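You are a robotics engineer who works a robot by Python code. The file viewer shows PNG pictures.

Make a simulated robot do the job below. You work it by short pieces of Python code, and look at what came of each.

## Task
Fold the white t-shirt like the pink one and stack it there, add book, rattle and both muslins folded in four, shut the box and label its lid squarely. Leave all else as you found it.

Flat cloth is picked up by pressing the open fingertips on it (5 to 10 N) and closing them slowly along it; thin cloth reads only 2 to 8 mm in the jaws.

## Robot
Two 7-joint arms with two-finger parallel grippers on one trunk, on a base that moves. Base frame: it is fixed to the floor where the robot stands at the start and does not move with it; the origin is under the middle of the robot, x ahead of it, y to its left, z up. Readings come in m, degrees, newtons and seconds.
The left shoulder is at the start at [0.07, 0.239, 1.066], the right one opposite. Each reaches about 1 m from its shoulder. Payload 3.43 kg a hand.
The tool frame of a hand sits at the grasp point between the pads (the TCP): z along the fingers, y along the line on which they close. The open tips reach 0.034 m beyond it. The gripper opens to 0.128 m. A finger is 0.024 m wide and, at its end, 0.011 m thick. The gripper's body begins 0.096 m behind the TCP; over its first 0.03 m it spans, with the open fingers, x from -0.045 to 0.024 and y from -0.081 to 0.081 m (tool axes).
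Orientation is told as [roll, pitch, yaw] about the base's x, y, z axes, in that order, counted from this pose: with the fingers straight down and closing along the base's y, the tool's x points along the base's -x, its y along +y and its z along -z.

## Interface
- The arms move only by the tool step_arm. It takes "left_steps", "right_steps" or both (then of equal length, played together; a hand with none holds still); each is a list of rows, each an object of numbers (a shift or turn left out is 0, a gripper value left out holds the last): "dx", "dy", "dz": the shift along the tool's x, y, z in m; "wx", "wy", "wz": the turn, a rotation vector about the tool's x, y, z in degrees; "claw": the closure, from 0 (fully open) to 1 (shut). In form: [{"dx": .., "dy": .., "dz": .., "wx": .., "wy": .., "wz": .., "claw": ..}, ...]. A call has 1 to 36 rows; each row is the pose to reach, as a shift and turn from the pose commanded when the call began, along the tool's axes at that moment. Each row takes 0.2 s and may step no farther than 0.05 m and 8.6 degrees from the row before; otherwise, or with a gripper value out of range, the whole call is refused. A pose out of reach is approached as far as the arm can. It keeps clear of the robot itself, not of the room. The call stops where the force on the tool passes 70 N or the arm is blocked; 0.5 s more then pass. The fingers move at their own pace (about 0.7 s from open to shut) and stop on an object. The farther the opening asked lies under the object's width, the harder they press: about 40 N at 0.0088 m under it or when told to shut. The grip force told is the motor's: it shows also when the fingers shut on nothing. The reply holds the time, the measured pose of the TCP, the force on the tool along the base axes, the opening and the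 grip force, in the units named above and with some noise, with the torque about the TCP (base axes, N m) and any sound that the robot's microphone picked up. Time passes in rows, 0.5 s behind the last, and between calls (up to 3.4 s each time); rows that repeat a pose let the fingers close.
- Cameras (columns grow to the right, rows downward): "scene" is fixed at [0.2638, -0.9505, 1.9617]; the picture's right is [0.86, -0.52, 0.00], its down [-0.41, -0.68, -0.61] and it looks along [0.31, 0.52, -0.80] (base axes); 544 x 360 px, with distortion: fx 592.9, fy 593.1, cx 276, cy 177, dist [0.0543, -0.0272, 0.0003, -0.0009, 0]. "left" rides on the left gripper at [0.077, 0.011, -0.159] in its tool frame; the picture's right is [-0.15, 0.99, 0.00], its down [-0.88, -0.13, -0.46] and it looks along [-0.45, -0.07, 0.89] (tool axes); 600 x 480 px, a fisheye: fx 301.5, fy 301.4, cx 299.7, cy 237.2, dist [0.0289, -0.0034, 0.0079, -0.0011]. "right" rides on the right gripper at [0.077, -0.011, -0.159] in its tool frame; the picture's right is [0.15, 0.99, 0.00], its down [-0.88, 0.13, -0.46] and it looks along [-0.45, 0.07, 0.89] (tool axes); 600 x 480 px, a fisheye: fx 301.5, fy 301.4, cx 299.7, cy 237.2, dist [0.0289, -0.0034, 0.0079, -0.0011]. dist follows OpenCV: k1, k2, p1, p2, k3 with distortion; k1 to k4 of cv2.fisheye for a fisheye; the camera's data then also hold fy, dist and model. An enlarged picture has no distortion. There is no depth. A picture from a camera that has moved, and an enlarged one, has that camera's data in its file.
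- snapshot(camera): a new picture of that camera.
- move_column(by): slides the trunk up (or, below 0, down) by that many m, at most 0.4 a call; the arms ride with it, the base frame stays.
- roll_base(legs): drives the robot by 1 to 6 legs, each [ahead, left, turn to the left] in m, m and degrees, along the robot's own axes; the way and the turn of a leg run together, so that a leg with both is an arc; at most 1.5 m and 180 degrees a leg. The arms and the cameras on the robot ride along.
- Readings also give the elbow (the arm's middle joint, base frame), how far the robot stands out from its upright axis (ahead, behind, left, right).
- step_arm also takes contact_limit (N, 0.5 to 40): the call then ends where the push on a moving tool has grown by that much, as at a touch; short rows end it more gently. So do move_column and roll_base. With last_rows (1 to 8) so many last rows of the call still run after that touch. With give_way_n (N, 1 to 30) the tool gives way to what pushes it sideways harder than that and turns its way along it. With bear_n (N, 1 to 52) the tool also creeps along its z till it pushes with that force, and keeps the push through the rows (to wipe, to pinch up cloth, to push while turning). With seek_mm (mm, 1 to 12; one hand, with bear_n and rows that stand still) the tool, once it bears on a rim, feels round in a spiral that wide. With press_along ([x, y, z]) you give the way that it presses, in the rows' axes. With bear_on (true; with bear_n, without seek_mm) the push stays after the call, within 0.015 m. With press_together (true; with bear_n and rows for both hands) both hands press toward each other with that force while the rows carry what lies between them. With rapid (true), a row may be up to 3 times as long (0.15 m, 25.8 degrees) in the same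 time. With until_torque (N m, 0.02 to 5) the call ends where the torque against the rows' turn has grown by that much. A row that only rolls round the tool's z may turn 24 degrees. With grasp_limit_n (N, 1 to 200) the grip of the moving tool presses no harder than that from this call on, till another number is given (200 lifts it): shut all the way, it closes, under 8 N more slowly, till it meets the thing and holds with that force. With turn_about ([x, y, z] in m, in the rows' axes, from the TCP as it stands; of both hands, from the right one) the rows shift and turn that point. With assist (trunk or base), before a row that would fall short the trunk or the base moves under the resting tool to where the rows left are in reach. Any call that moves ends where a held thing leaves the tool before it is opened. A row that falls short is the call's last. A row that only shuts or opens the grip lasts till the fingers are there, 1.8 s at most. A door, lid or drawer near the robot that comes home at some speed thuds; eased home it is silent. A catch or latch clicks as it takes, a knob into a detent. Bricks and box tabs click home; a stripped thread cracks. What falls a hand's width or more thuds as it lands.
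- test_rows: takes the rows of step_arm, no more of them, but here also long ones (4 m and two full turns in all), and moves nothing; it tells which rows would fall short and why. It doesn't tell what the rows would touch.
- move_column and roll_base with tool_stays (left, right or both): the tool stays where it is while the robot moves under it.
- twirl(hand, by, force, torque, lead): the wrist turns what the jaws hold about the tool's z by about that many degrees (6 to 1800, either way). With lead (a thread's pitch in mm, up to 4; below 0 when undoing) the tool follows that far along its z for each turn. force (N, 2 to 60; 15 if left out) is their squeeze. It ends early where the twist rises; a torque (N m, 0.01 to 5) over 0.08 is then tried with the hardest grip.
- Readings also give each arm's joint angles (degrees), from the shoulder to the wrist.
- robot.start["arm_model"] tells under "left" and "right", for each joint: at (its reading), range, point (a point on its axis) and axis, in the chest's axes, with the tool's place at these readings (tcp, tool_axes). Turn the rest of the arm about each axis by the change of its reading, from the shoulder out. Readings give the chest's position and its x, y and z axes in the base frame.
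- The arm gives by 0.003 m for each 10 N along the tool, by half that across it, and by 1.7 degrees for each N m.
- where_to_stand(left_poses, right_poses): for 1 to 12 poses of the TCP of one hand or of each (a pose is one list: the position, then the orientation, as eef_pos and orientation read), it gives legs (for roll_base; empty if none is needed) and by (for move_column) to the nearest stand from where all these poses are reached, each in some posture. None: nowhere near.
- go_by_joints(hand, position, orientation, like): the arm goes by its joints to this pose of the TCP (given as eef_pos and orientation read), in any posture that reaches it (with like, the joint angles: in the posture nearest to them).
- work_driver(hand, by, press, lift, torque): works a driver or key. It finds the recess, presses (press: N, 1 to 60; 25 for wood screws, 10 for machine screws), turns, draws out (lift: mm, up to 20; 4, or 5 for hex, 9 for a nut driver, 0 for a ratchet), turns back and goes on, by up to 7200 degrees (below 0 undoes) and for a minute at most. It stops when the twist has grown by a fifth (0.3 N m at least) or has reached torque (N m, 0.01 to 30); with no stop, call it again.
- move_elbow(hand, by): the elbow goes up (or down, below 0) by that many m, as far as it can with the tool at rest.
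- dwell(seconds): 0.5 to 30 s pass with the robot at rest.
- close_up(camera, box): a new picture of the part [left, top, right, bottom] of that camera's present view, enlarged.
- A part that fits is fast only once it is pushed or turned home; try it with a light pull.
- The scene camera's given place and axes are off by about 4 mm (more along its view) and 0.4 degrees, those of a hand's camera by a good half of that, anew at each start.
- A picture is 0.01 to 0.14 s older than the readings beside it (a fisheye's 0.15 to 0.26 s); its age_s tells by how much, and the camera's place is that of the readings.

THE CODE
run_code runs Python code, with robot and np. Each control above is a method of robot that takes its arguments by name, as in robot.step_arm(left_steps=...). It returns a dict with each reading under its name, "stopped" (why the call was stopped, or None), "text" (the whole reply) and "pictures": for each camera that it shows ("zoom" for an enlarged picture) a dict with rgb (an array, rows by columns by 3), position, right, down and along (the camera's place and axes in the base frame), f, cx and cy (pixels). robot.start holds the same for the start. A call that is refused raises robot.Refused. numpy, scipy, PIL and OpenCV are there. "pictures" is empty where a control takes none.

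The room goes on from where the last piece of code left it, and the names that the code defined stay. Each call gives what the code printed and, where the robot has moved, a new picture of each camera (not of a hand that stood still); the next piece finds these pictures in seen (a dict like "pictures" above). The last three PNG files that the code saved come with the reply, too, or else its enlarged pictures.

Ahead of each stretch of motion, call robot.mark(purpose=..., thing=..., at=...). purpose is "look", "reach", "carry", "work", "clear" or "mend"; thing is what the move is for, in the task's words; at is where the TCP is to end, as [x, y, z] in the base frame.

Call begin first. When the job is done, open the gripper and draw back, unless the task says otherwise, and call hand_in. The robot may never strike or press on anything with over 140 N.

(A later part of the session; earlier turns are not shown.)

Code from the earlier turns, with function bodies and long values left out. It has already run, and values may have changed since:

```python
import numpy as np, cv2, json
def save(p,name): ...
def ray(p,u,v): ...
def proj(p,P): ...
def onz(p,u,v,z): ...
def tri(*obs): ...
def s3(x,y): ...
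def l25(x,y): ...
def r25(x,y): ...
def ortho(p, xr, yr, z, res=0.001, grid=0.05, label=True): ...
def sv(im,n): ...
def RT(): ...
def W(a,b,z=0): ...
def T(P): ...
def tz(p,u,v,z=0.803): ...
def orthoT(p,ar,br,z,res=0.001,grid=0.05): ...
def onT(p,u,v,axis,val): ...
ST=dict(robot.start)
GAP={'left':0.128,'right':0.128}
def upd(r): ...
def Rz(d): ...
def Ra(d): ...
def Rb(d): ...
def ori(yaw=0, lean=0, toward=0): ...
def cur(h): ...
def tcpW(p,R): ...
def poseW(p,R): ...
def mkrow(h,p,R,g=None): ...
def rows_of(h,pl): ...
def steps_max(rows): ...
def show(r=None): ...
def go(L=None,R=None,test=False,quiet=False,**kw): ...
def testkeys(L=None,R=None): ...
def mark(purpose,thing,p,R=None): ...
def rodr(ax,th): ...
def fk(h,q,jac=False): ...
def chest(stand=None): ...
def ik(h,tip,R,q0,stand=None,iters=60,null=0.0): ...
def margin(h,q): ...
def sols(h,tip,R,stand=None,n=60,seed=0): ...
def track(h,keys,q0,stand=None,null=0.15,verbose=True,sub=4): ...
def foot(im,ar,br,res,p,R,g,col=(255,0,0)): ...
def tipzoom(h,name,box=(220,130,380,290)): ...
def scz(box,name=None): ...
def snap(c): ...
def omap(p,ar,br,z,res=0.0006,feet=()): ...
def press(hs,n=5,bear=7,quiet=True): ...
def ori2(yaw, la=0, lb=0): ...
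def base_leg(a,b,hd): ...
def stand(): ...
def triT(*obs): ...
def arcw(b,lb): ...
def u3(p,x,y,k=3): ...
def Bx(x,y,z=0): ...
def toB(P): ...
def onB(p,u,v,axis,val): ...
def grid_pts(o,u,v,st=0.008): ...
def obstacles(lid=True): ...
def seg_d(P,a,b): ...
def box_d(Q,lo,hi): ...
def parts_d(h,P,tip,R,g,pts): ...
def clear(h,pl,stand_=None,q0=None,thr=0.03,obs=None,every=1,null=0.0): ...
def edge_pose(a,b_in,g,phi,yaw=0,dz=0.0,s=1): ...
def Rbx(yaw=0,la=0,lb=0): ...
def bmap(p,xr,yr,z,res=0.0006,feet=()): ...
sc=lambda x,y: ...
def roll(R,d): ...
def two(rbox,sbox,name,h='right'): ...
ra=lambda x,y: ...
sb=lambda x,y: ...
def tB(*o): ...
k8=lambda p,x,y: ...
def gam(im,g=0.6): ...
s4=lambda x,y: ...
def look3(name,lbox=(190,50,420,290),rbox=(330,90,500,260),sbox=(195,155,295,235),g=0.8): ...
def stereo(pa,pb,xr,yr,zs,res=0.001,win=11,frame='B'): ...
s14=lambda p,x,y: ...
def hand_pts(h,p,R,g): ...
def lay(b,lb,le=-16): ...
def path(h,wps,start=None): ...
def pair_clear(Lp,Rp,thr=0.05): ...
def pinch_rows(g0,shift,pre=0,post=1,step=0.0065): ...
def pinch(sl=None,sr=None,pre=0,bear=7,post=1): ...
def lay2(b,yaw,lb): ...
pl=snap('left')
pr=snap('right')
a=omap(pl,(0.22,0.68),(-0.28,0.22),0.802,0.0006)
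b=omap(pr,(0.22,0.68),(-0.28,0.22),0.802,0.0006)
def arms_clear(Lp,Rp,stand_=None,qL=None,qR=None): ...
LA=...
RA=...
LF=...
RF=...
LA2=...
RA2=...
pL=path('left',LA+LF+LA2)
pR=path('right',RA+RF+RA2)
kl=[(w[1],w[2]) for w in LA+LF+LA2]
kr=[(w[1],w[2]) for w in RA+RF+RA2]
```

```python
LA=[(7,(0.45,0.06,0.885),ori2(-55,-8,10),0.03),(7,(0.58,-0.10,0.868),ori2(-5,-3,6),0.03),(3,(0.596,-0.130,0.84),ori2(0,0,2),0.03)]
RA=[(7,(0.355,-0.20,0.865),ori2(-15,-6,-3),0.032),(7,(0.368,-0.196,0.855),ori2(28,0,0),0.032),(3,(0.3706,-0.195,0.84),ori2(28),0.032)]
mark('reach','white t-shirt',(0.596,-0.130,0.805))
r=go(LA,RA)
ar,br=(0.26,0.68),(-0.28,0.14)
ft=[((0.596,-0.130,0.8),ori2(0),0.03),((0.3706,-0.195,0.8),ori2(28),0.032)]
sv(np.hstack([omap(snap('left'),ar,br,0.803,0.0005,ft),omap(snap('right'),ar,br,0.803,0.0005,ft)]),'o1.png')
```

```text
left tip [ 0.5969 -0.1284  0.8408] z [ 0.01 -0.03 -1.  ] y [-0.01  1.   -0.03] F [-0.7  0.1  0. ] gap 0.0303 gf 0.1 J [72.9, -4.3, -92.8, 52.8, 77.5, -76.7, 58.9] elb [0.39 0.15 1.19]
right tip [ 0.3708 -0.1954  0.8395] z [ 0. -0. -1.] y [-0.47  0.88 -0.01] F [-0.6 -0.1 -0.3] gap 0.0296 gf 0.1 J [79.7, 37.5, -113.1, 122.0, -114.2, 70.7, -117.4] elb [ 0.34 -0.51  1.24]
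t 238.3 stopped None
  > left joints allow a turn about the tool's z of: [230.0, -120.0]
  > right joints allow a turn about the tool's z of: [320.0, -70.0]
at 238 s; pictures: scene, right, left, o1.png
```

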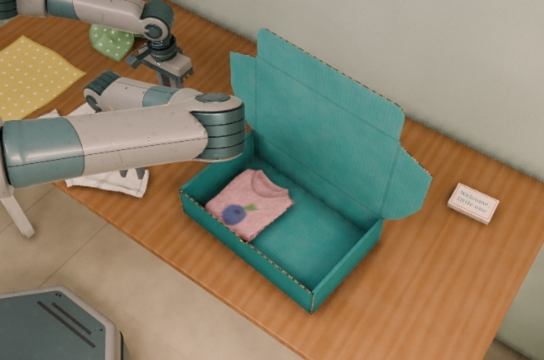

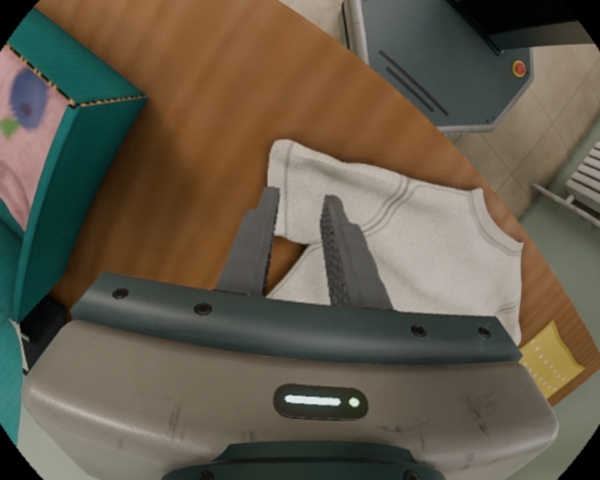

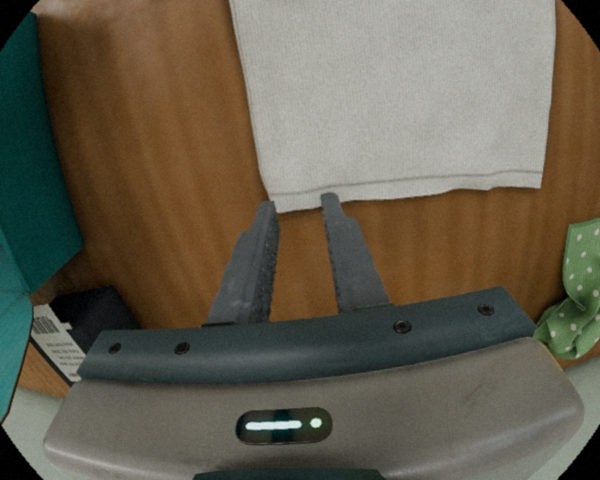

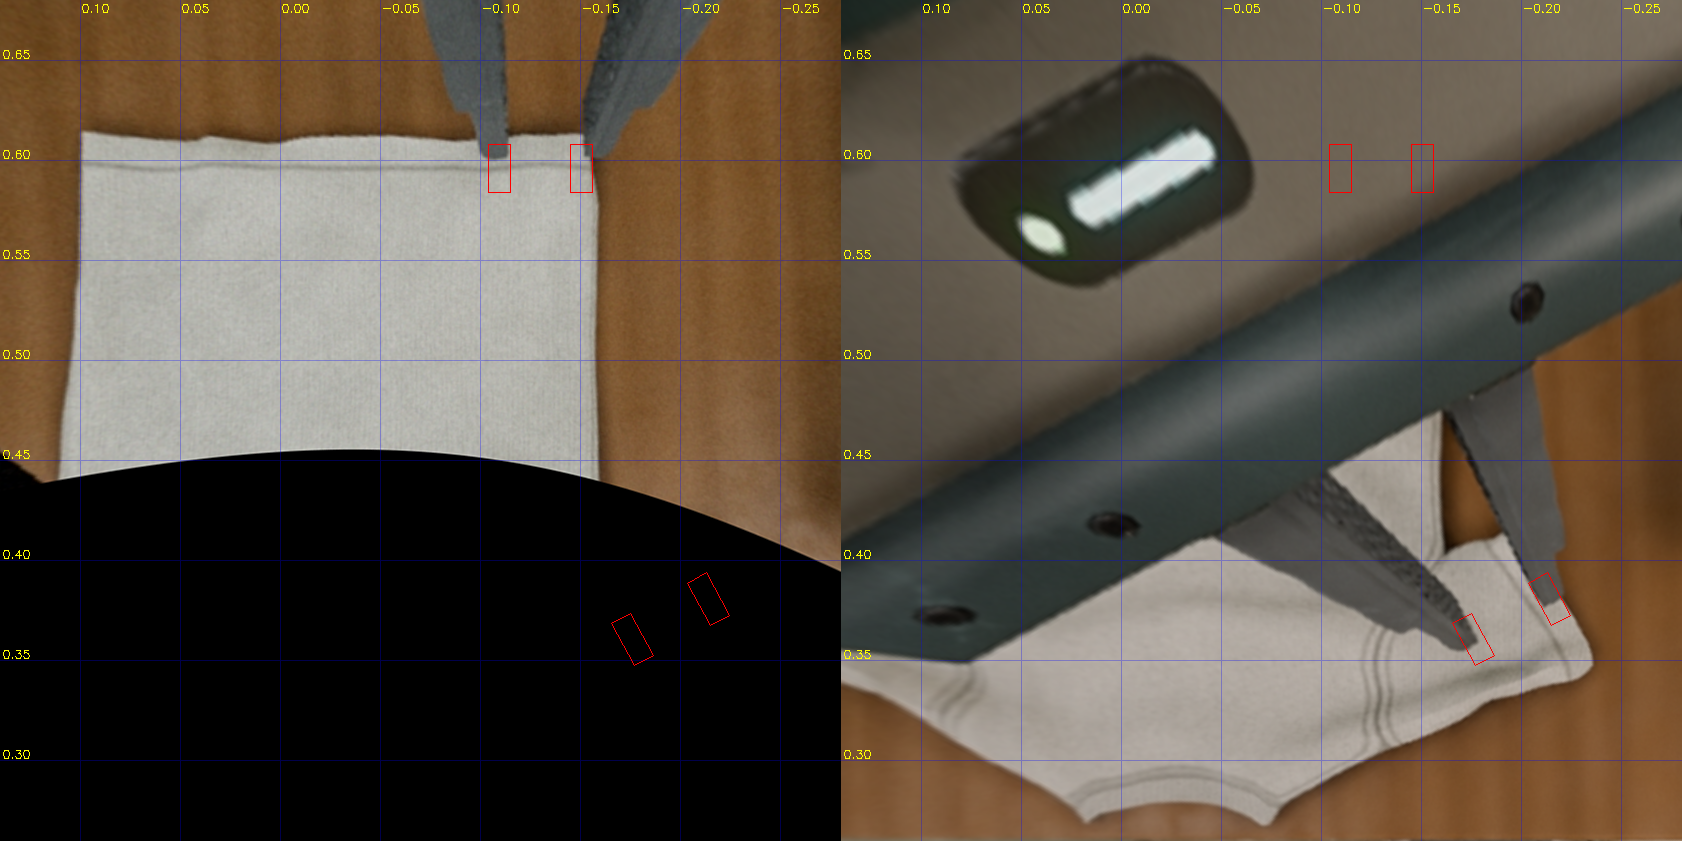

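```python
r=go([(4,(0.597,-0.134,0.807),ori2(0),None)],[(4,(0.3706,-0.196,0.808),ori2(28),0.034)],quiet=True)
r=press(['left','right'],quiet=False)
mark('work','white t-shirt',(0.597,-0.09,0.823))
r=pinch(1,1)
zl=tipzoom('left',None); zr=tipzoom('right',None); sv(np.hstack([zl['rgb'],zr['rgb']]),'z1.png')
```

```text
left tip [ 0.5968 -0.1343  0.803 ] z [ 0. -0. -1.] y [0. 1. 0.] F [0.2 0.  7.6] gap 0.0303 gf 0.1 J [70.4, -8.8, -95.1, 43.4, 77.6, -74.5, 54.7] elb [0.38 0.11 1.17]
right tip [ 0.3707 -0.1965  0.8026] z [ 0. -0. -1.] y [-0.47  0.88 -0.  ] F [-0.6 -1.4  8.9] gap 0.0326 gf 0.1 J [76.0, 36.7, -114.1, 118.4, -117.3, 68.3, -118.4] elb [ 0.33 -0.5   1.21]
t 240.9 stopped None
  > left joints allow a turn about the tool's z of: [220.0, -120.0]
  > right joints allow a turn about the tool's z of: [330.0, -70.0]
left tip [ 0.597  -0.1237  0.8031] z [-0. -0. -1.] y [ 0.  1. -0.] F [-1.  -2.   7.4] gap 0.0052 gf 7.7 J [70.4, -6.9, -94.8, 45.9, 77.4, -74.6, 55.1] elb [0.38 0.13 1.17]
right tip [ 0.3644 -0.1845  0.8027] z [-0.01 -0.   -1.  ] y [-0.47  0.88 -0.  ] F [-0.2 -2.7  6.4] gap 0.0052 gf 4.0 J [75.6, 35.1, -113.8, 118.7, -117.3, 69.2, -116.7] elb [ 0.34 -0.49  1.21]
t 242.2 stopped None
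  > left joints allow a turn about the tool's z of: [220.0, -120.0]
  > right joints allow a turn about the tool's z of: [320.0, -70.0]
at 242 s; pictures: scene, right, left, z1.png
```

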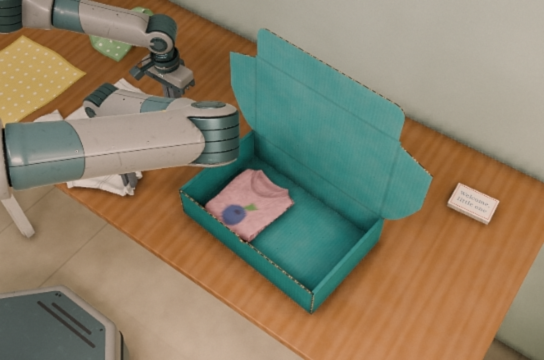

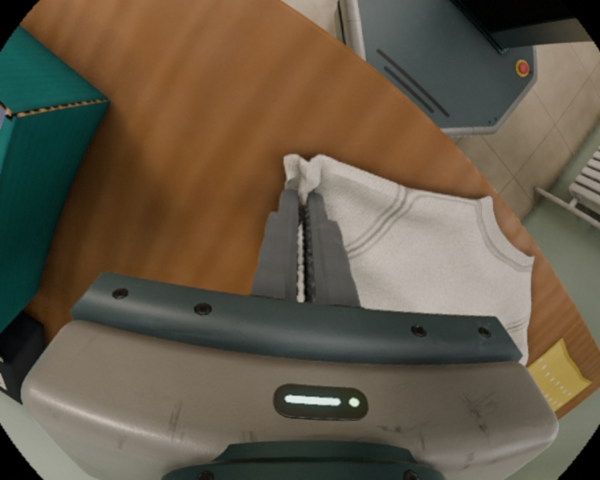

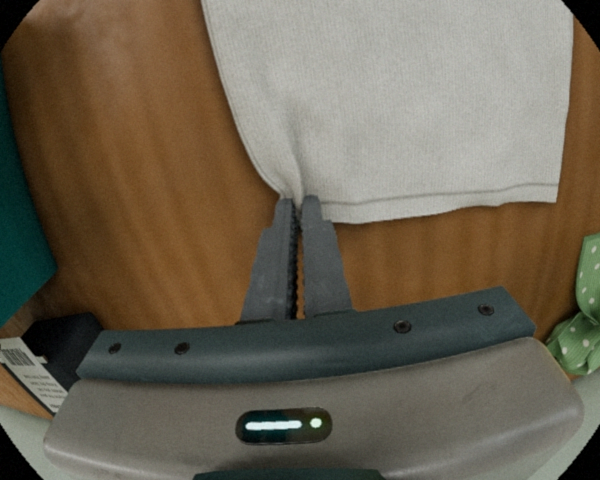

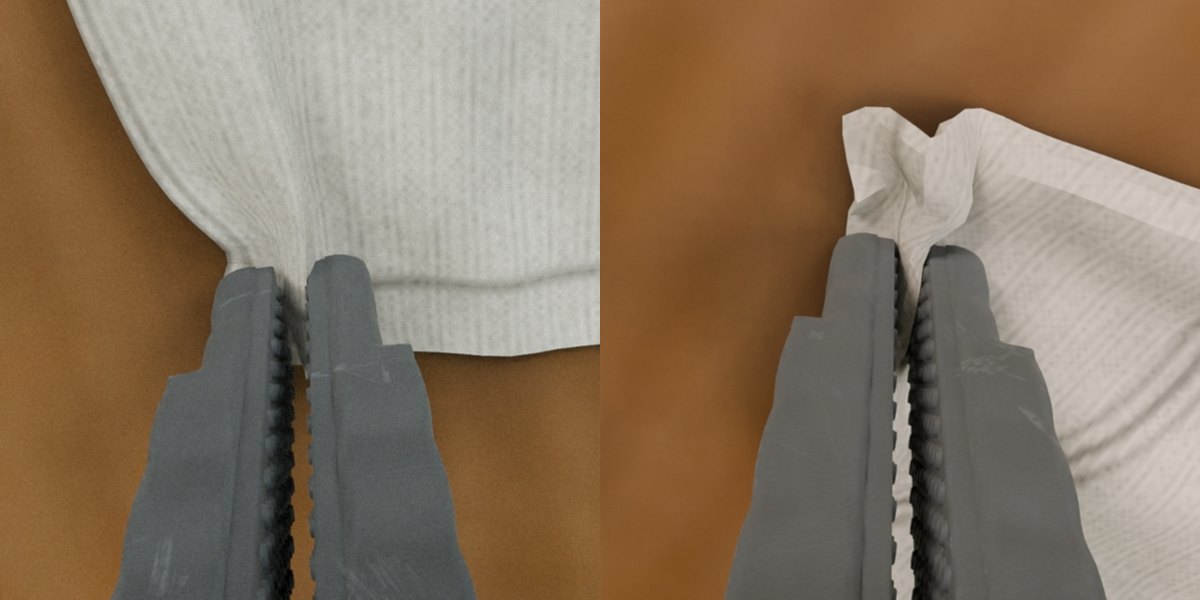

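```python
GAP['left']=GAP['right']=0.0001
Lw=[(4,(0.597,-0.118,0.813),ori2(0,0,7),0.0),(4,(0.597,-0.105,0.824),ori2(0,0,18),None),(4,(0.597,-0.091,0.825),ori2(0,0,31),None),(4,(0.597,-0.084,0.819),ori2(0,0,42),None)]
Rw=[(4,(0.3635,-0.160,0.843),ori2(20,0,4),0.0),(4,(0.3625,-0.101,0.870),ori2(2,0,11),None),(4,(0.3625,-0.050,0.852),ori2(-14,0,21),None),(4,(0.3625,-0.031,0.825),ori2(-24,-6,29),None)]
pL=path('left',Lw); pR=path('right',Rw); clear('left',pL,every=4); clear('right',pR,every=4); arms_clear(pL,pR)
r=go(Lw,Rw)
ar,br=(0.24,0.66),(-0.22,0.2)
sv(np.hstack([omap(snap('left'),ar,br,0.806,0.0005),omap(snap('right'),ar,br,0.806,0.0005)]),'o1.png')
```

```text
left ikerr 0.0 margin(deg,joint,row) (17, 2, 1) qend [ 57.  17. -75.  64.  96. -54.  30.] elb [0.34 0.31 1.09] | {}
right ikerr 0.0 margin(deg,joint,row) (14, 6, 16) qend [  73.   -3. -112.   95. -108.  101.  -49.] elb [ 0.39 -0.21  1.18] | {}
arm-arm (0.053, 'Lhand', 'block', 12)
left tip [ 0.5966 -0.0816  0.8167] z [-0.   -0.67 -0.75] y [-0.    0.75 -0.67] F [0.1 0.4 0.5] gap 0.0048 gf 6.6 J [56.9, 17.9, -74.6, 65.0, 95.4, -53.9, 30.6] elb [0.34 0.31 1.09]
right tip [ 0.3617 -0.0289  0.8231] z [ 0.1  -0.48 -0.87] y [ 0.45  0.8  -0.39] F [-0.4  1.1 -1.5] gap 0.0033 gf 40.2 J [73.9, -4.1, -113.5, 95.8, -106.7, 99.9, -47.9] elb [ 0.39 -0.21  1.18]
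t 246.7 stopped None
  > left joints allow a turn about the tool's z of: [200.0, -140.0]
  > right joints allow a turn about the tool's z of: [220.0, -120.0]
at 247 s; pictures: scene, right, left, o1.png
```

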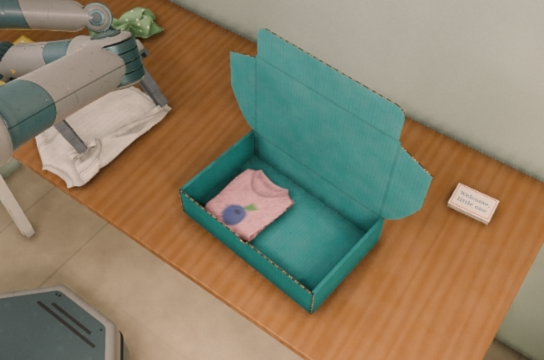

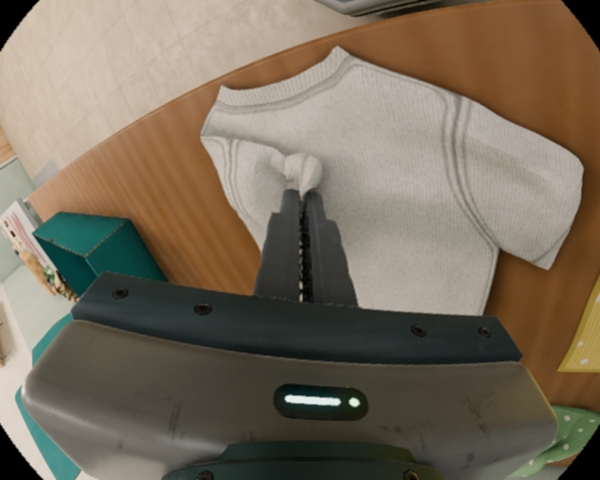

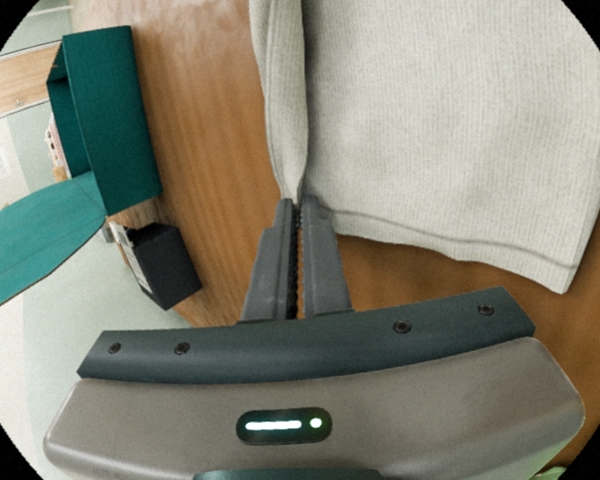

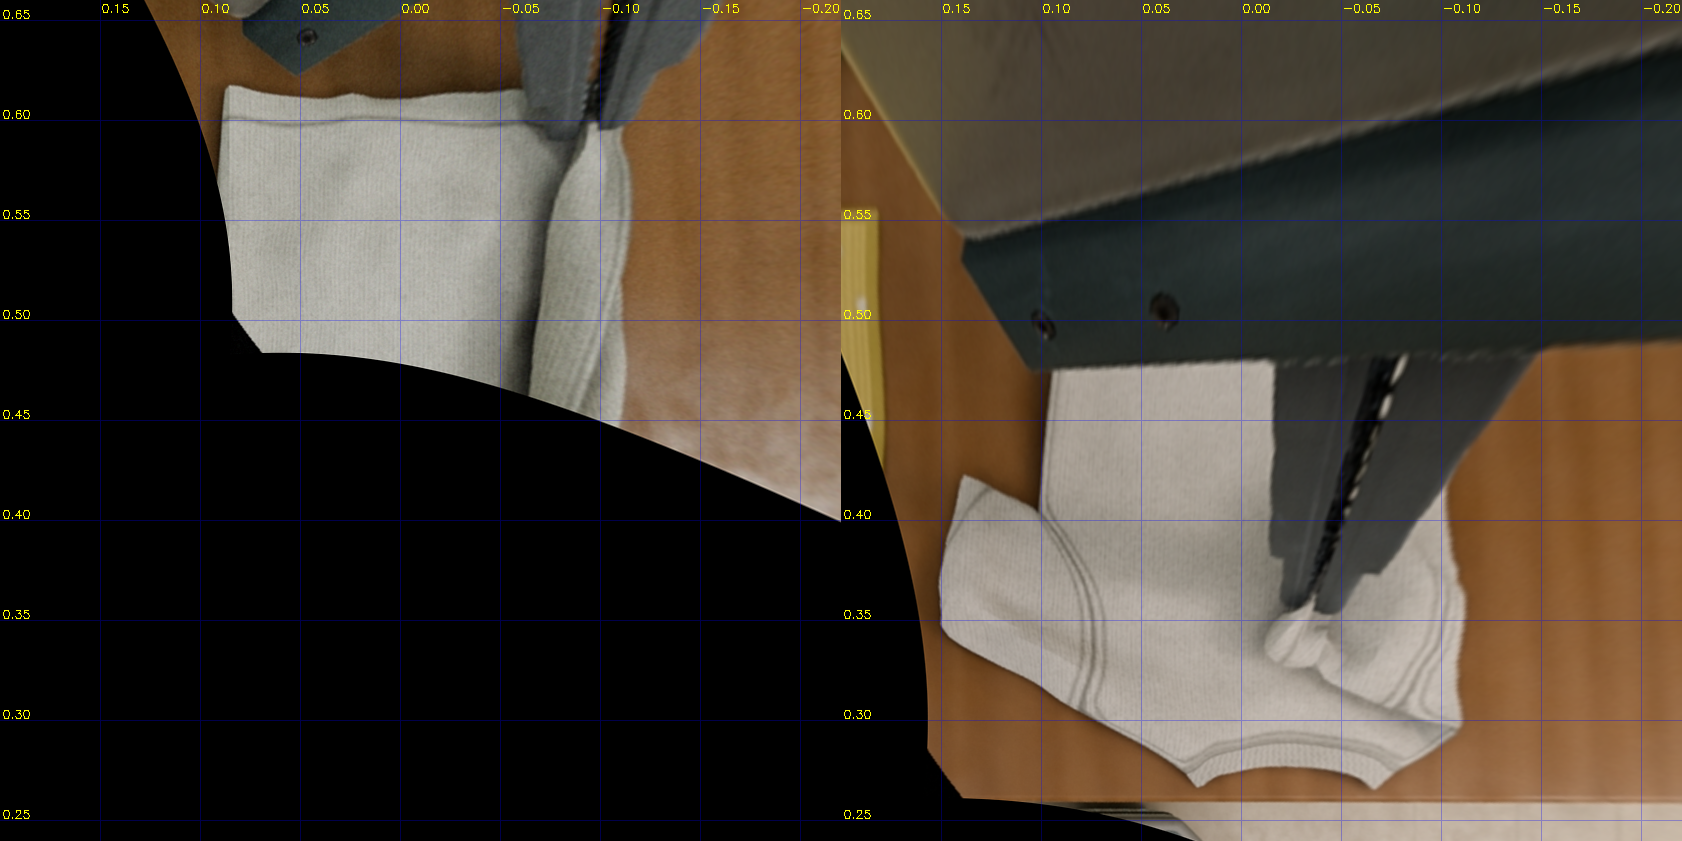

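```python
mark('clear','white t-shirt',(0.597,-0.045,0.835))
Lw=[(3,(0.597,-0.077,0.824),ori2(0,0,42),0.020),(4,(0.597,-0.045,0.832),ori2(0,0,34),0.026)]
Rw=[(3,(0.3625,-0.023,0.829),None,0.020),(4,(0.368,0.012,0.838),ori2(-22,-5,25),0.026)]
r=go(Lw,Rw,quiet=True)
mark('reach','white t-shirt',(0.597,0.079,0.805))
Lw=[(4,(0.597,0.02,0.85),ori2(0,0,17),0.03),(5,(0.597,0.079,0.842),ori2(0,0,0),0.03)]
Rw=[(4,(0.374,0.07,0.856),ori2(-12,-5,9),0.032),(5,(0.378,0.125,0.845),ori2(0,-4,-6),0.034)]
r=go(Lw,Rw)
ar,br=(0.24,0.66),(-0.2,0.22)
ft=[((0.597,0.079,0.8),ori2(0),0.03),((0.378,0.125,0.8),ori2(0),0.034)]
sv(np.hstack([omap(snap('left'),ar,br,0.804,0.0005,ft),omap(snap('right'),ar,br,0.804,0.0005,ft)]),'o1.png')
z=scz((20,60,200,200),'z1.png')
```

```text
left tip [0.5975 0.0786 0.8413] z [ 0. -0. -1.] y [ 0.  1. -0.] F [-0.6 -0.4  0.6] gap 0.0289 gf 0.1 J [72.9, 20.6, -92.2, 74.6, 76.2, -77.8, 55.7] elb [0.38 0.33 1.19]
right tip [0.3788 0.1244 0.8458] z [ 0.07  0.1  -0.99] y [-0.01  0.99  0.1 ] F [-0.2 -0.4  0.3] gap 0.0322 gf 0.1 J [73.8, -0.7, -103.7, 98.2, -114.0, 74.7, -76.2] elb [ 0.4  -0.23  1.19]
t 251.5 stopped None
  > left joints allow a turn about the tool's z of: [220.0, -120.0]
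  > right joints allow a turn about the tool's z of: [290.0, -100.0]
at 251 s; pictures: scene, right, left, o1.png, z1.png
```

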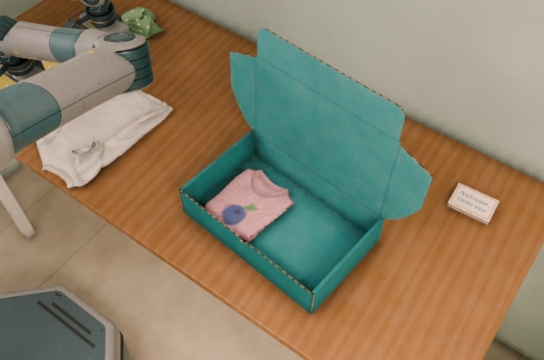

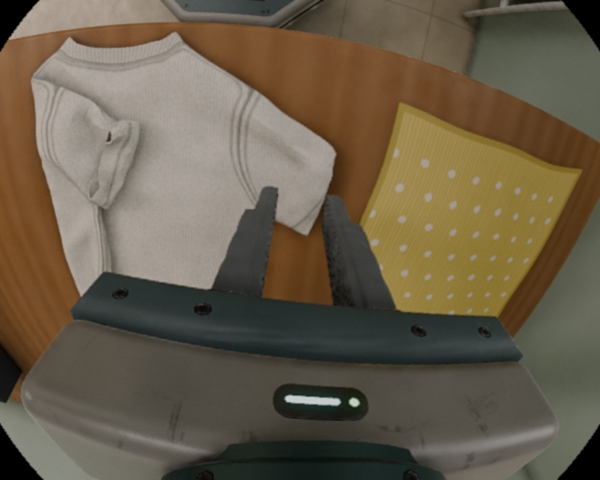

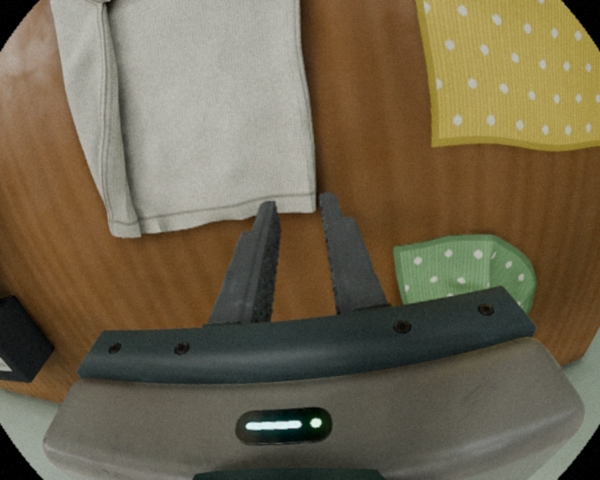

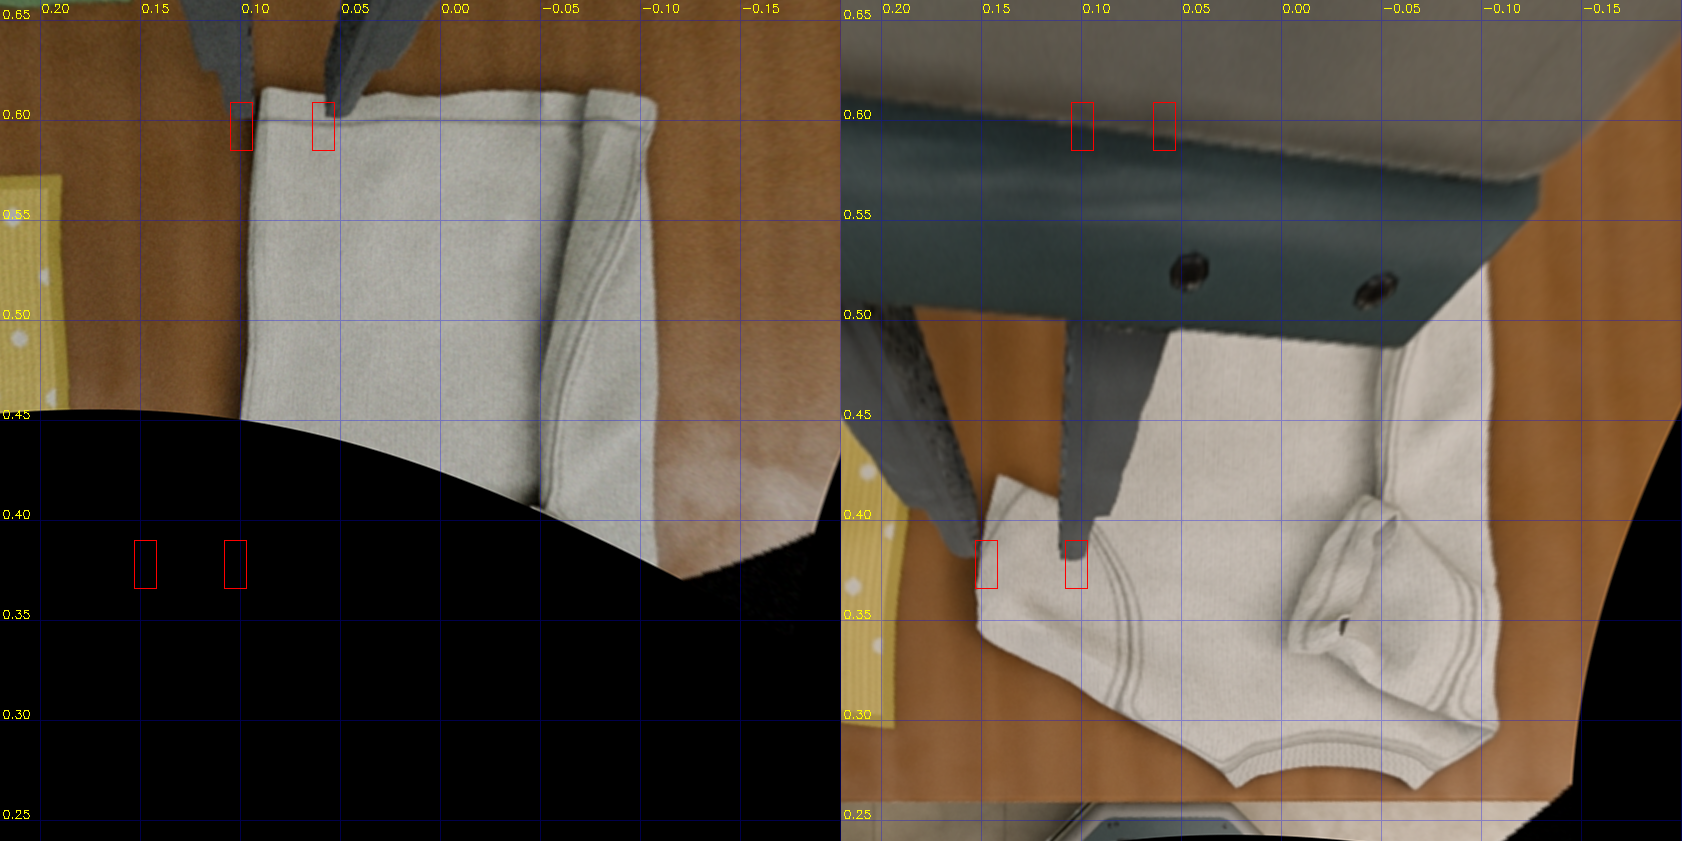

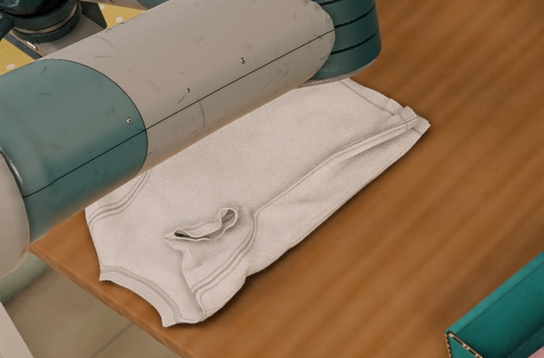

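```python
zs1=scz((125,85,175,125)); zs2=scz((62,115,122,160))
zl=robot.close_up(camera='left',box=[70,150,180,260])['pictures']['zoom']
zr=robot.close_up(camera='right',box=[50,100,170,220])['pictures']['zoom']
print(zs1['rgb'].shape,zs2['rgb'].shape,zl['rgb'].shape,zr['rgb'].shape)
def pad(im,h): return cv2.copyMakeBorder(im,0,h-im.shape[0],0,0,0)
sv(np.hstack([zl['rgb'],pad(zs1['rgb'],600)]),'z1.png'); sv(np.hstack([zr['rgb'],pad(zs2['rgb'],600)]),'z2.png')
```

```text
(358, 544, 3) (358, 544, 3) (600, 600, 3) (600, 600, 3)
at 251 s; pictures: z1.png, z2.png
```

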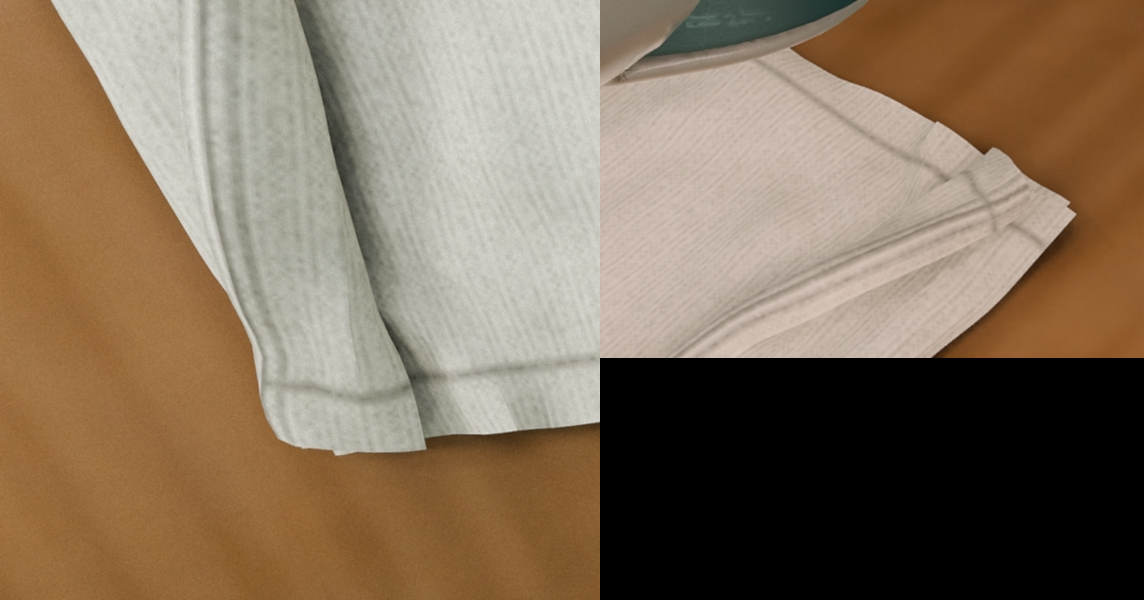

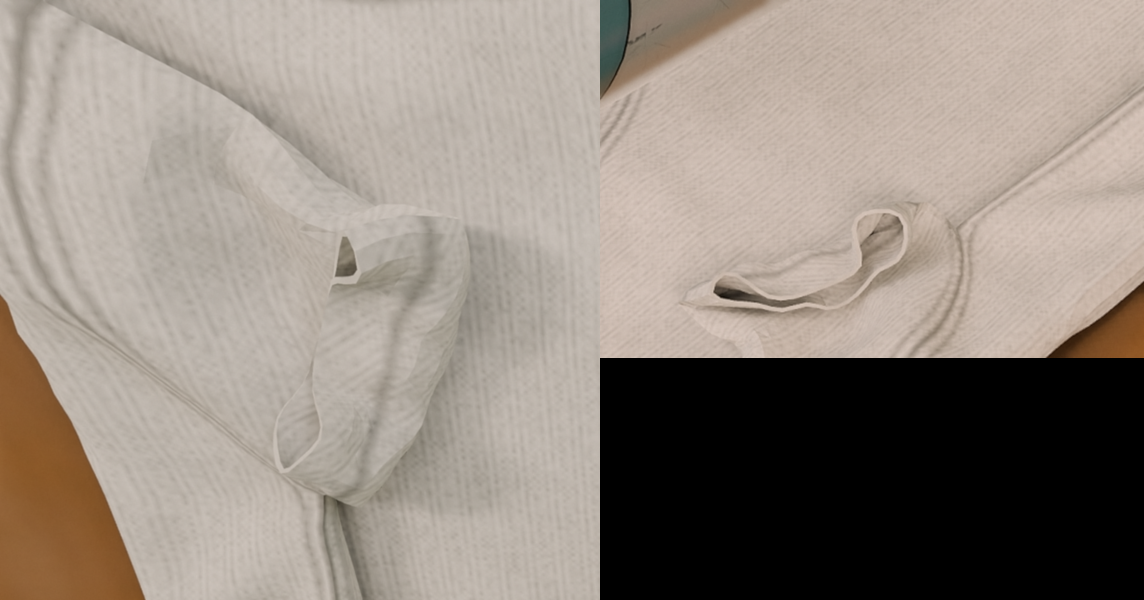

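```python
print('hem stitch top',triT((zl,264,383),(zs1,390,200)))
print('hem corner top',triT((zl,290,442),(zs1,427,184)))
print('bend corner',triT((zl,426,448),(zs1,397,149)))
print('bend stitch',triT((zl,408,386),(zs1,368,172)))
print('flat stitch',triT((zl,500,369),(zs1,315,166)))
print('cuff low',triT((zr,283,470),(zs2,303,215)))
print('cuff top',triT((zr,345,238),(zs2,115,290)))
print('cuff corner',triT((zr,461,219),(zs2,84,303)))
print('armpit',triT((zr,332,497),(zs2,358,226)))
```

```text
hem stitch top (array([ 0.5885, -0.089 ,  0.8216]), [0.0004, 0.0004])
hem corner top (array([ 0.6023, -0.0915,  0.8194]), [0.0013, 0.0013])
bend corner (array([ 0.612 , -0.0686,  0.8117]), [0.0006, 0.0006])
bend stitch (array([ 0.5986, -0.0676,  0.8108]), [0.0008, 0.0008])
flat stitch (array([ 0.5972, -0.0483,  0.8053]), [0.0015, 0.0015])
cuff low (array([ 0.3939, -0.0415,  0.8286]), [0.0019, 0.0019])
cuff top (array([ 0.3384, -0.0166,  0.8289]), [0.0015, 0.0015])
cuff corner (array([0.3349, 0.0002, 0.8139]), [0.0018, 0.0018])
armpit (array([ 0.4096, -0.0438,  0.8101]), [0.0017, 0.0017])
at 251 s; pictures: none, as the robot has not moved
```

```python
u=np.array([0.457,0.889,0]); Bc=np.array([0.368,-0.012,0]); Z=np.array([0,0,1.0]); RC=ori2(-27,-4,0)
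mark('mend','white t-shirt',(0.592,-0.025,0.811))
Lw=[(5,(0.594,-0.03,0.848),ori2(0,0,4),0.034),(3,(0.592,-0.081,0.834),ori2(0,0,5),0.034),(3,(0.592,-0.082,0.8115),None,0.034),(4,(0.592,-0.071,0.812),None,0.013),(3,(0.592,-0.049,0.8135),ori2(0,0,0),0.030),(3,(0.592,-0.025,0.811),ori2(0,0,0),0.030)]
Rw=[(5,(0.368,0.025,0.856),ori2(-18,-4,-2),0.036),(3,Bc-0.014*u+0.842*Z,RC,0.036),(3,Bc-0.014*u+0.817*Z,None,0.036),(4,Bc-0.003*u+0.817*Z,None,0.015),(3,Bc+0.019*u+0.816*Z,None,0.030),(3,Bc+0.043*u+0.812*Z,None,0.030)]
pL=path('left',Lw); pR=path('right',Rw); clear('left',pL,every=4); clear('right',pR,every=4); arms_clear(pL,pR)
r=go(Lw,Rw,quiet=True)
mark('reach','white t-shirt',(0.597,0.071,0.805))
Lw=[(3,(0.595,0.015,0.828),ori2(0),0.03),(4,(0.597,0.071,0.835),ori2(0,0,0),0.03)]
Rw=[(3,(0.386,0.065,0.83),ori2(-17,-4,-2),0.032),(4,(0.381,0.126,0.838),ori2(0,-3,0),0.034)]
r=go(Lw,Rw)
ar,br=(0.24,0.66),(-0.2,0.22)
ft=[((0.597,0.071,0.8),ori2(0),0.03),((0.381,0.126,0.8),ori2(0),0.034)]
sv(np.hstack([omap(snap('left'),ar,br,0.804,0.0005,ft),omap(snap('right'),ar,br,0.804,0.0005,ft)]),'o1.png')
z=scz((20,60,200,200),'z1.png')
```

```text
left ikerr 0.0001 margin(deg,joint,row) (26, 2, 11) qend [ 71.   7. -93.  63.  75. -76.  58.] elb [0.39 0.23 1.17] | {}
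right ikerr 0.0001 margin(deg,joint,row) (24, 2, 1) qend [  70.    9. -104.  103. -118.   79.  -53.] elb [ 0.39 -0.3   1.16] | {}
arm-arm (0.037, 'Lhand', 'block', 21)
left tip [0.5968 0.0718 0.8347] z [ 0.  0. -1.] y [0. 1. 0.] F [-1.2 -0.5  0.2] gap 0.03 gf 0.0 J [72.8, 19.7, -92.8, 73.6, 76.4, -77.2, 55.9] elb [0.38 0.32 1.19]
right tip [0.3807 0.1277 0.8384] z [ 0.06 -0.   -1.  ] y [ 0.  1. -0.] F [-0.6 -0.1 -0.4] gap 0.0326 gf 0.0 J [74.0, -5.0, -104.5, 92.3, -110.4, 78.9, -78.0] elb [ 0.39 -0.2   1.19]
t 259.8 stopped None
  > left joints allow a turn about the tool's z of: [220.0, -120.0]
  > right joints allow a turn about the tool's z of: [280.0, -90.0]
at 260 s; pictures: scene, right, left, o1.png, z1.png
```

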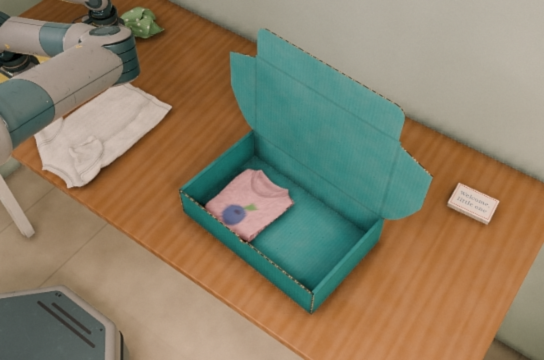

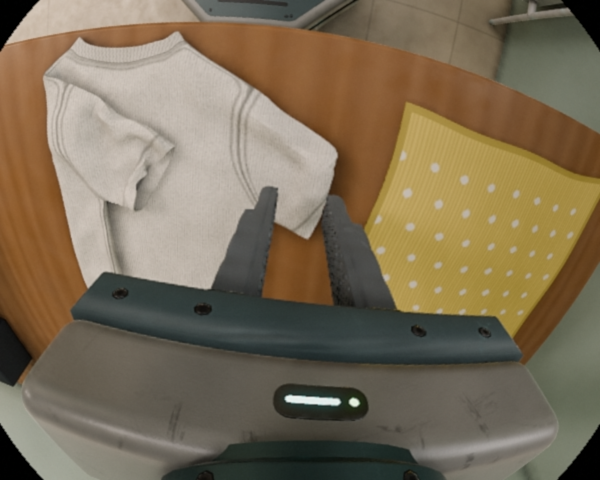

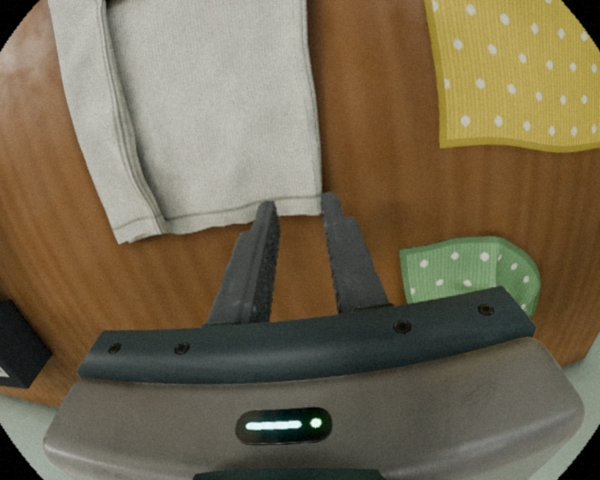

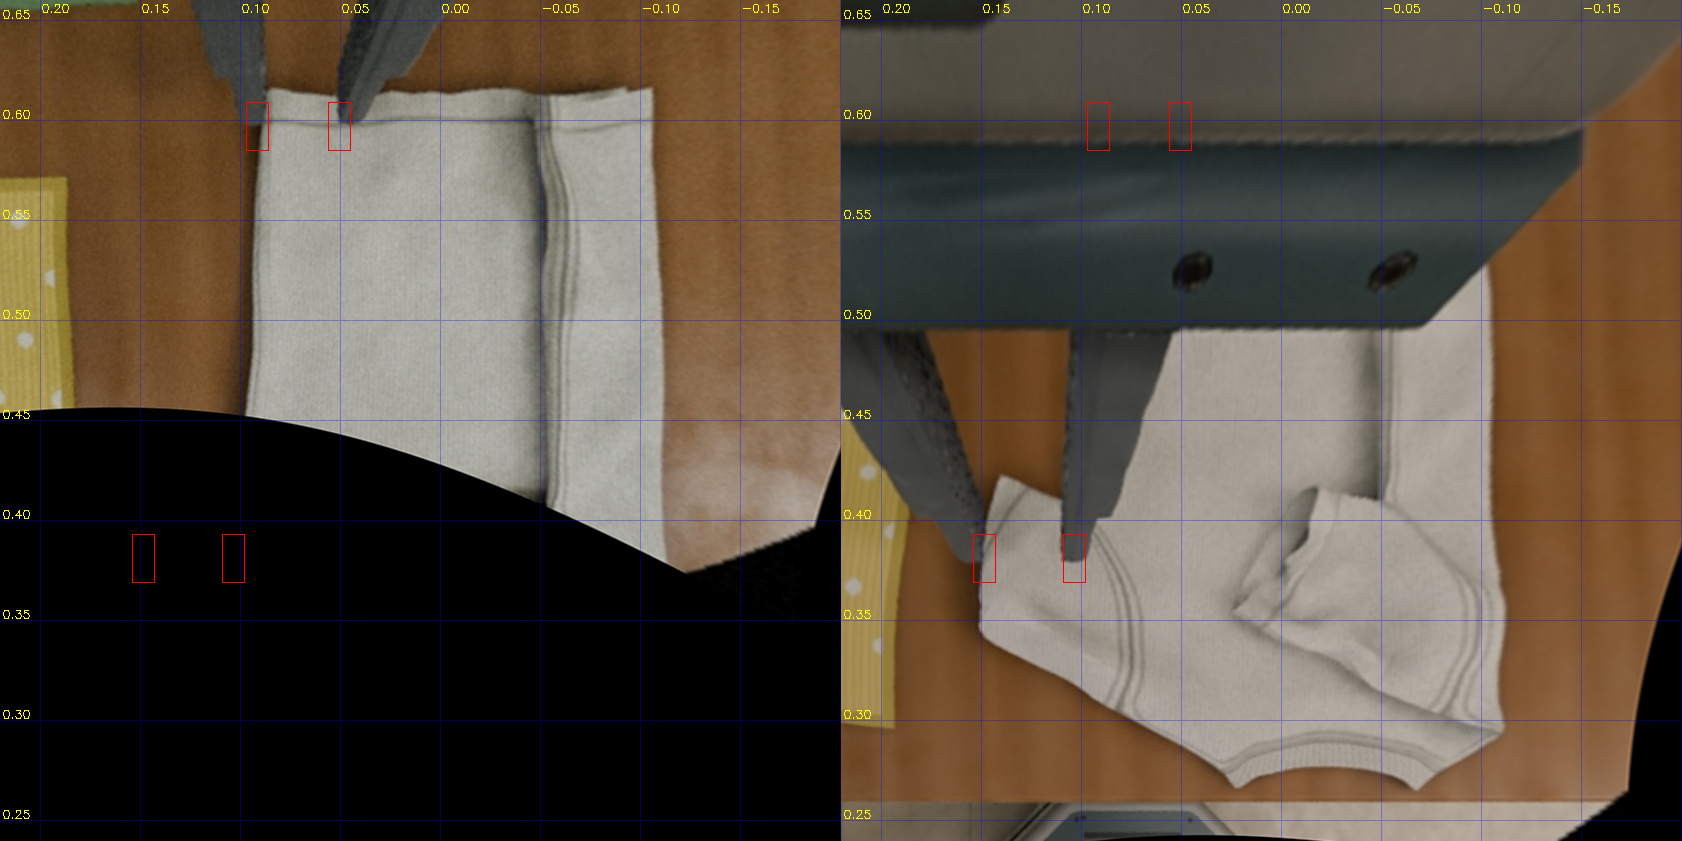

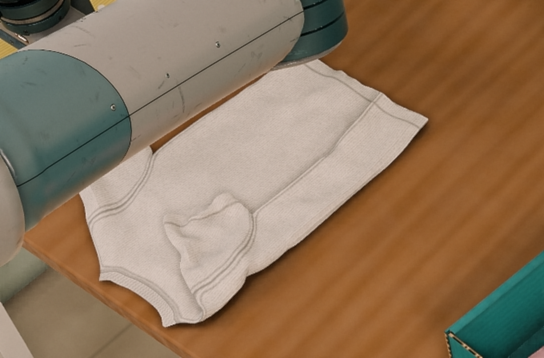

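```python
r=go([(3,(0.597,0.068,0.807),ori2(0),None)],[(3,(0.379,0.1255,0.809),ori2(0),0.034)],quiet=True)
r=press(['left','right'],quiet=False)
mark('work','white t-shirt',(0.597,0.037,0.82))
r=pinch(-1,-1)
zl=tipzoom('left',None); zr=tipzoom('right',None); sv(np.hstack([zl['rgb'],zr['rgb']]),'z1.png')
```

```text
left tip [0.5972 0.0676 0.8029] z [-0. -0. -1.] y [ 0.  1. -0.] F [-1.1  1.1  7.1] gap 0.03 gf 0.0 J [70.1, 17.9, -93.0, 69.7, 74.8, -74.9, 54.2] elb [0.38 0.31 1.17]
right tip [0.3786 0.1253 0.8031] z [ 0.    0.01 -1.  ] y [0.   1.   0.01] F [-1.1 -0.6  8.4] gap 0.0326 gf 0.0 J [70.7, -4.7, -105.4, 87.5, -109.5, 75.8, -82.6] elb [ 0.38 -0.2   1.17]
t 262.0 stopped None
  > left joints allow a turn about the tool's z of: [220.0, -120.0]
  > right joints allow a turn about the tool's z of: [280.0, -90.0]
left tip [0.5975 0.056  0.803 ] z [ 0. -0. -1.] y [ 0.  1. -0.] F [-0.6  2.2  7.3] gap 0.0044 gf 7.5 J [70.0, 16.7, -92.8, 69.0, 74.6, -75.1, 54.7] elb [0.38 0.3  1.17]
right tip [0.3789 0.1121 0.8034] z [-0.    0.01 -1.  ] y [0.   1.   0.01] F [0.1 1.7 6.5] gap 0.0048 gf 9.3 J [71.0, -2.8, -105.6, 89.6, -109.6, 75.6, -82.4] elb [ 0.39 -0.22  1.17]
t 263.3 stopped None
  > left joints allow a turn about the tool's z of: [220.0, -120.0]
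  > right joints allow a turn about the tool's z of: [290.0, -90.0]
at 263 s; pictures: scene, right, left, z1.png
```

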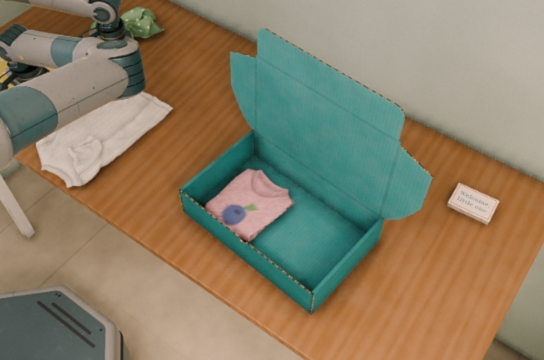

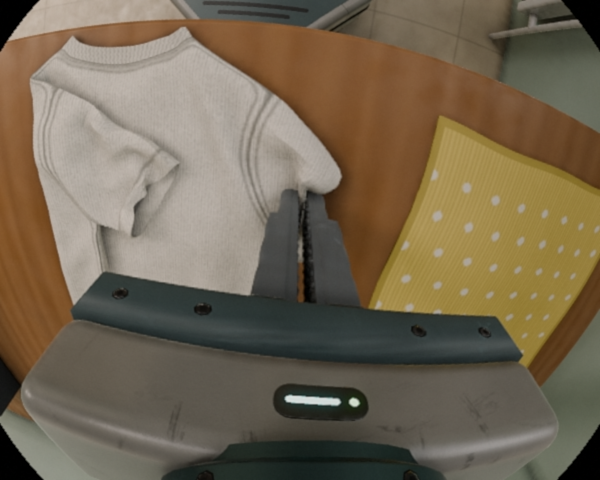

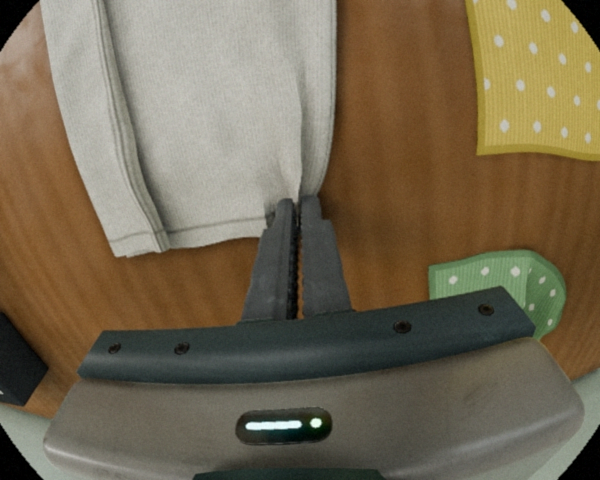

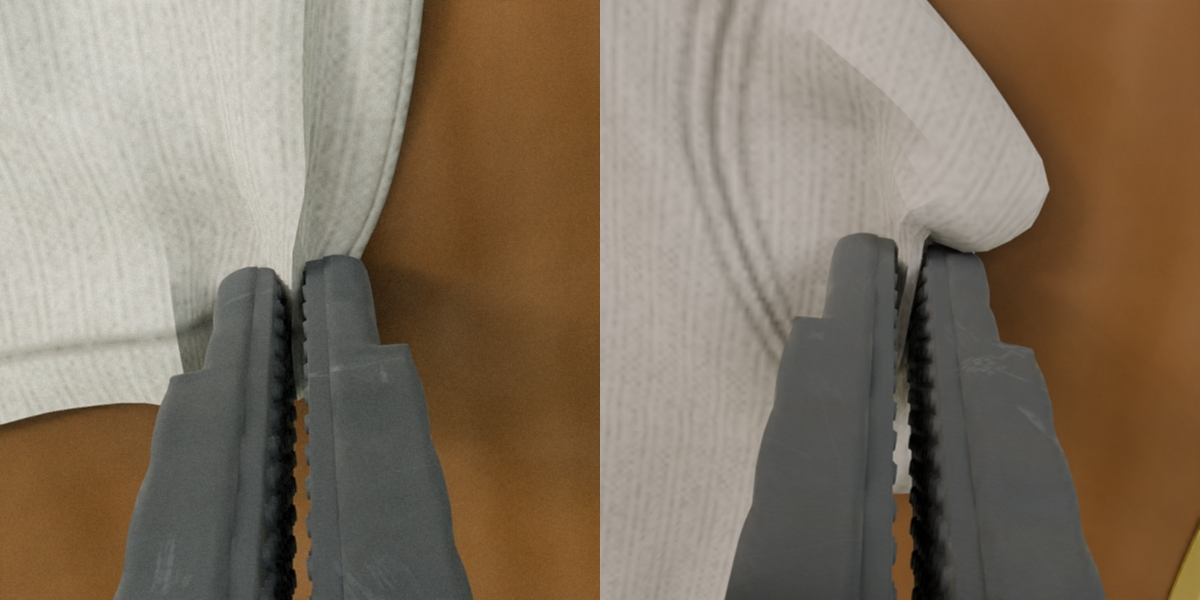

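```python
GAP['left']=GAP['right']=0.0001
Lw=[(4,(0.597,0.053,0.810),ori2(0,0,-7),0.0),(4,(0.597,0.047,0.817),ori2(0,0,-17),None),(4,(0.597,0.040,0.821),ori2(0,0,-29),None),(4,(0.597,0.035,0.820),ori2(0,0,-40),None)]
Rw=[(4,(0.379,0.093,0.836),ori2(0,-2,-5),0.0),(4,(0.379,0.050,0.856),ori2(0,-4,-13),None),(4,(0.379,0.010,0.847),ori2(0,-6,-23),None),(4,(0.379,-0.008,0.831),ori2(0,-8,-32),None)]
pL=path('left',Lw); pR=path('right',Rw); clear('left',pL,every=4); clear('right',pR,every=4); arms_clear(pL,pR)
go(Lw,Rw,test=True)
```

```text
left ikerr 0.0001 margin(deg,joint,row) (7, 2, 16) qend [  69.  -16. -110.   27.   66.  -97.   51.] elb [0.36 0.06 1.16] | {}
right ikerr 0.0 margin(deg,joint,row) (22, 2, 1) qend [  65.   33. -103.  118. -132.   46.  -86.] elb [ 0.32 -0.48  1.15] | {}
arm-arm (0.037, 'Lseg2', 'wrist', 1)
{'left_steps': (16, (np.float64(0.0036), np.float64(3.0))), 'right_steps': (16, (np.float64(0.014), np.float64(2.55)))}
every row is in reach
at 263 s; pictures: scene
```

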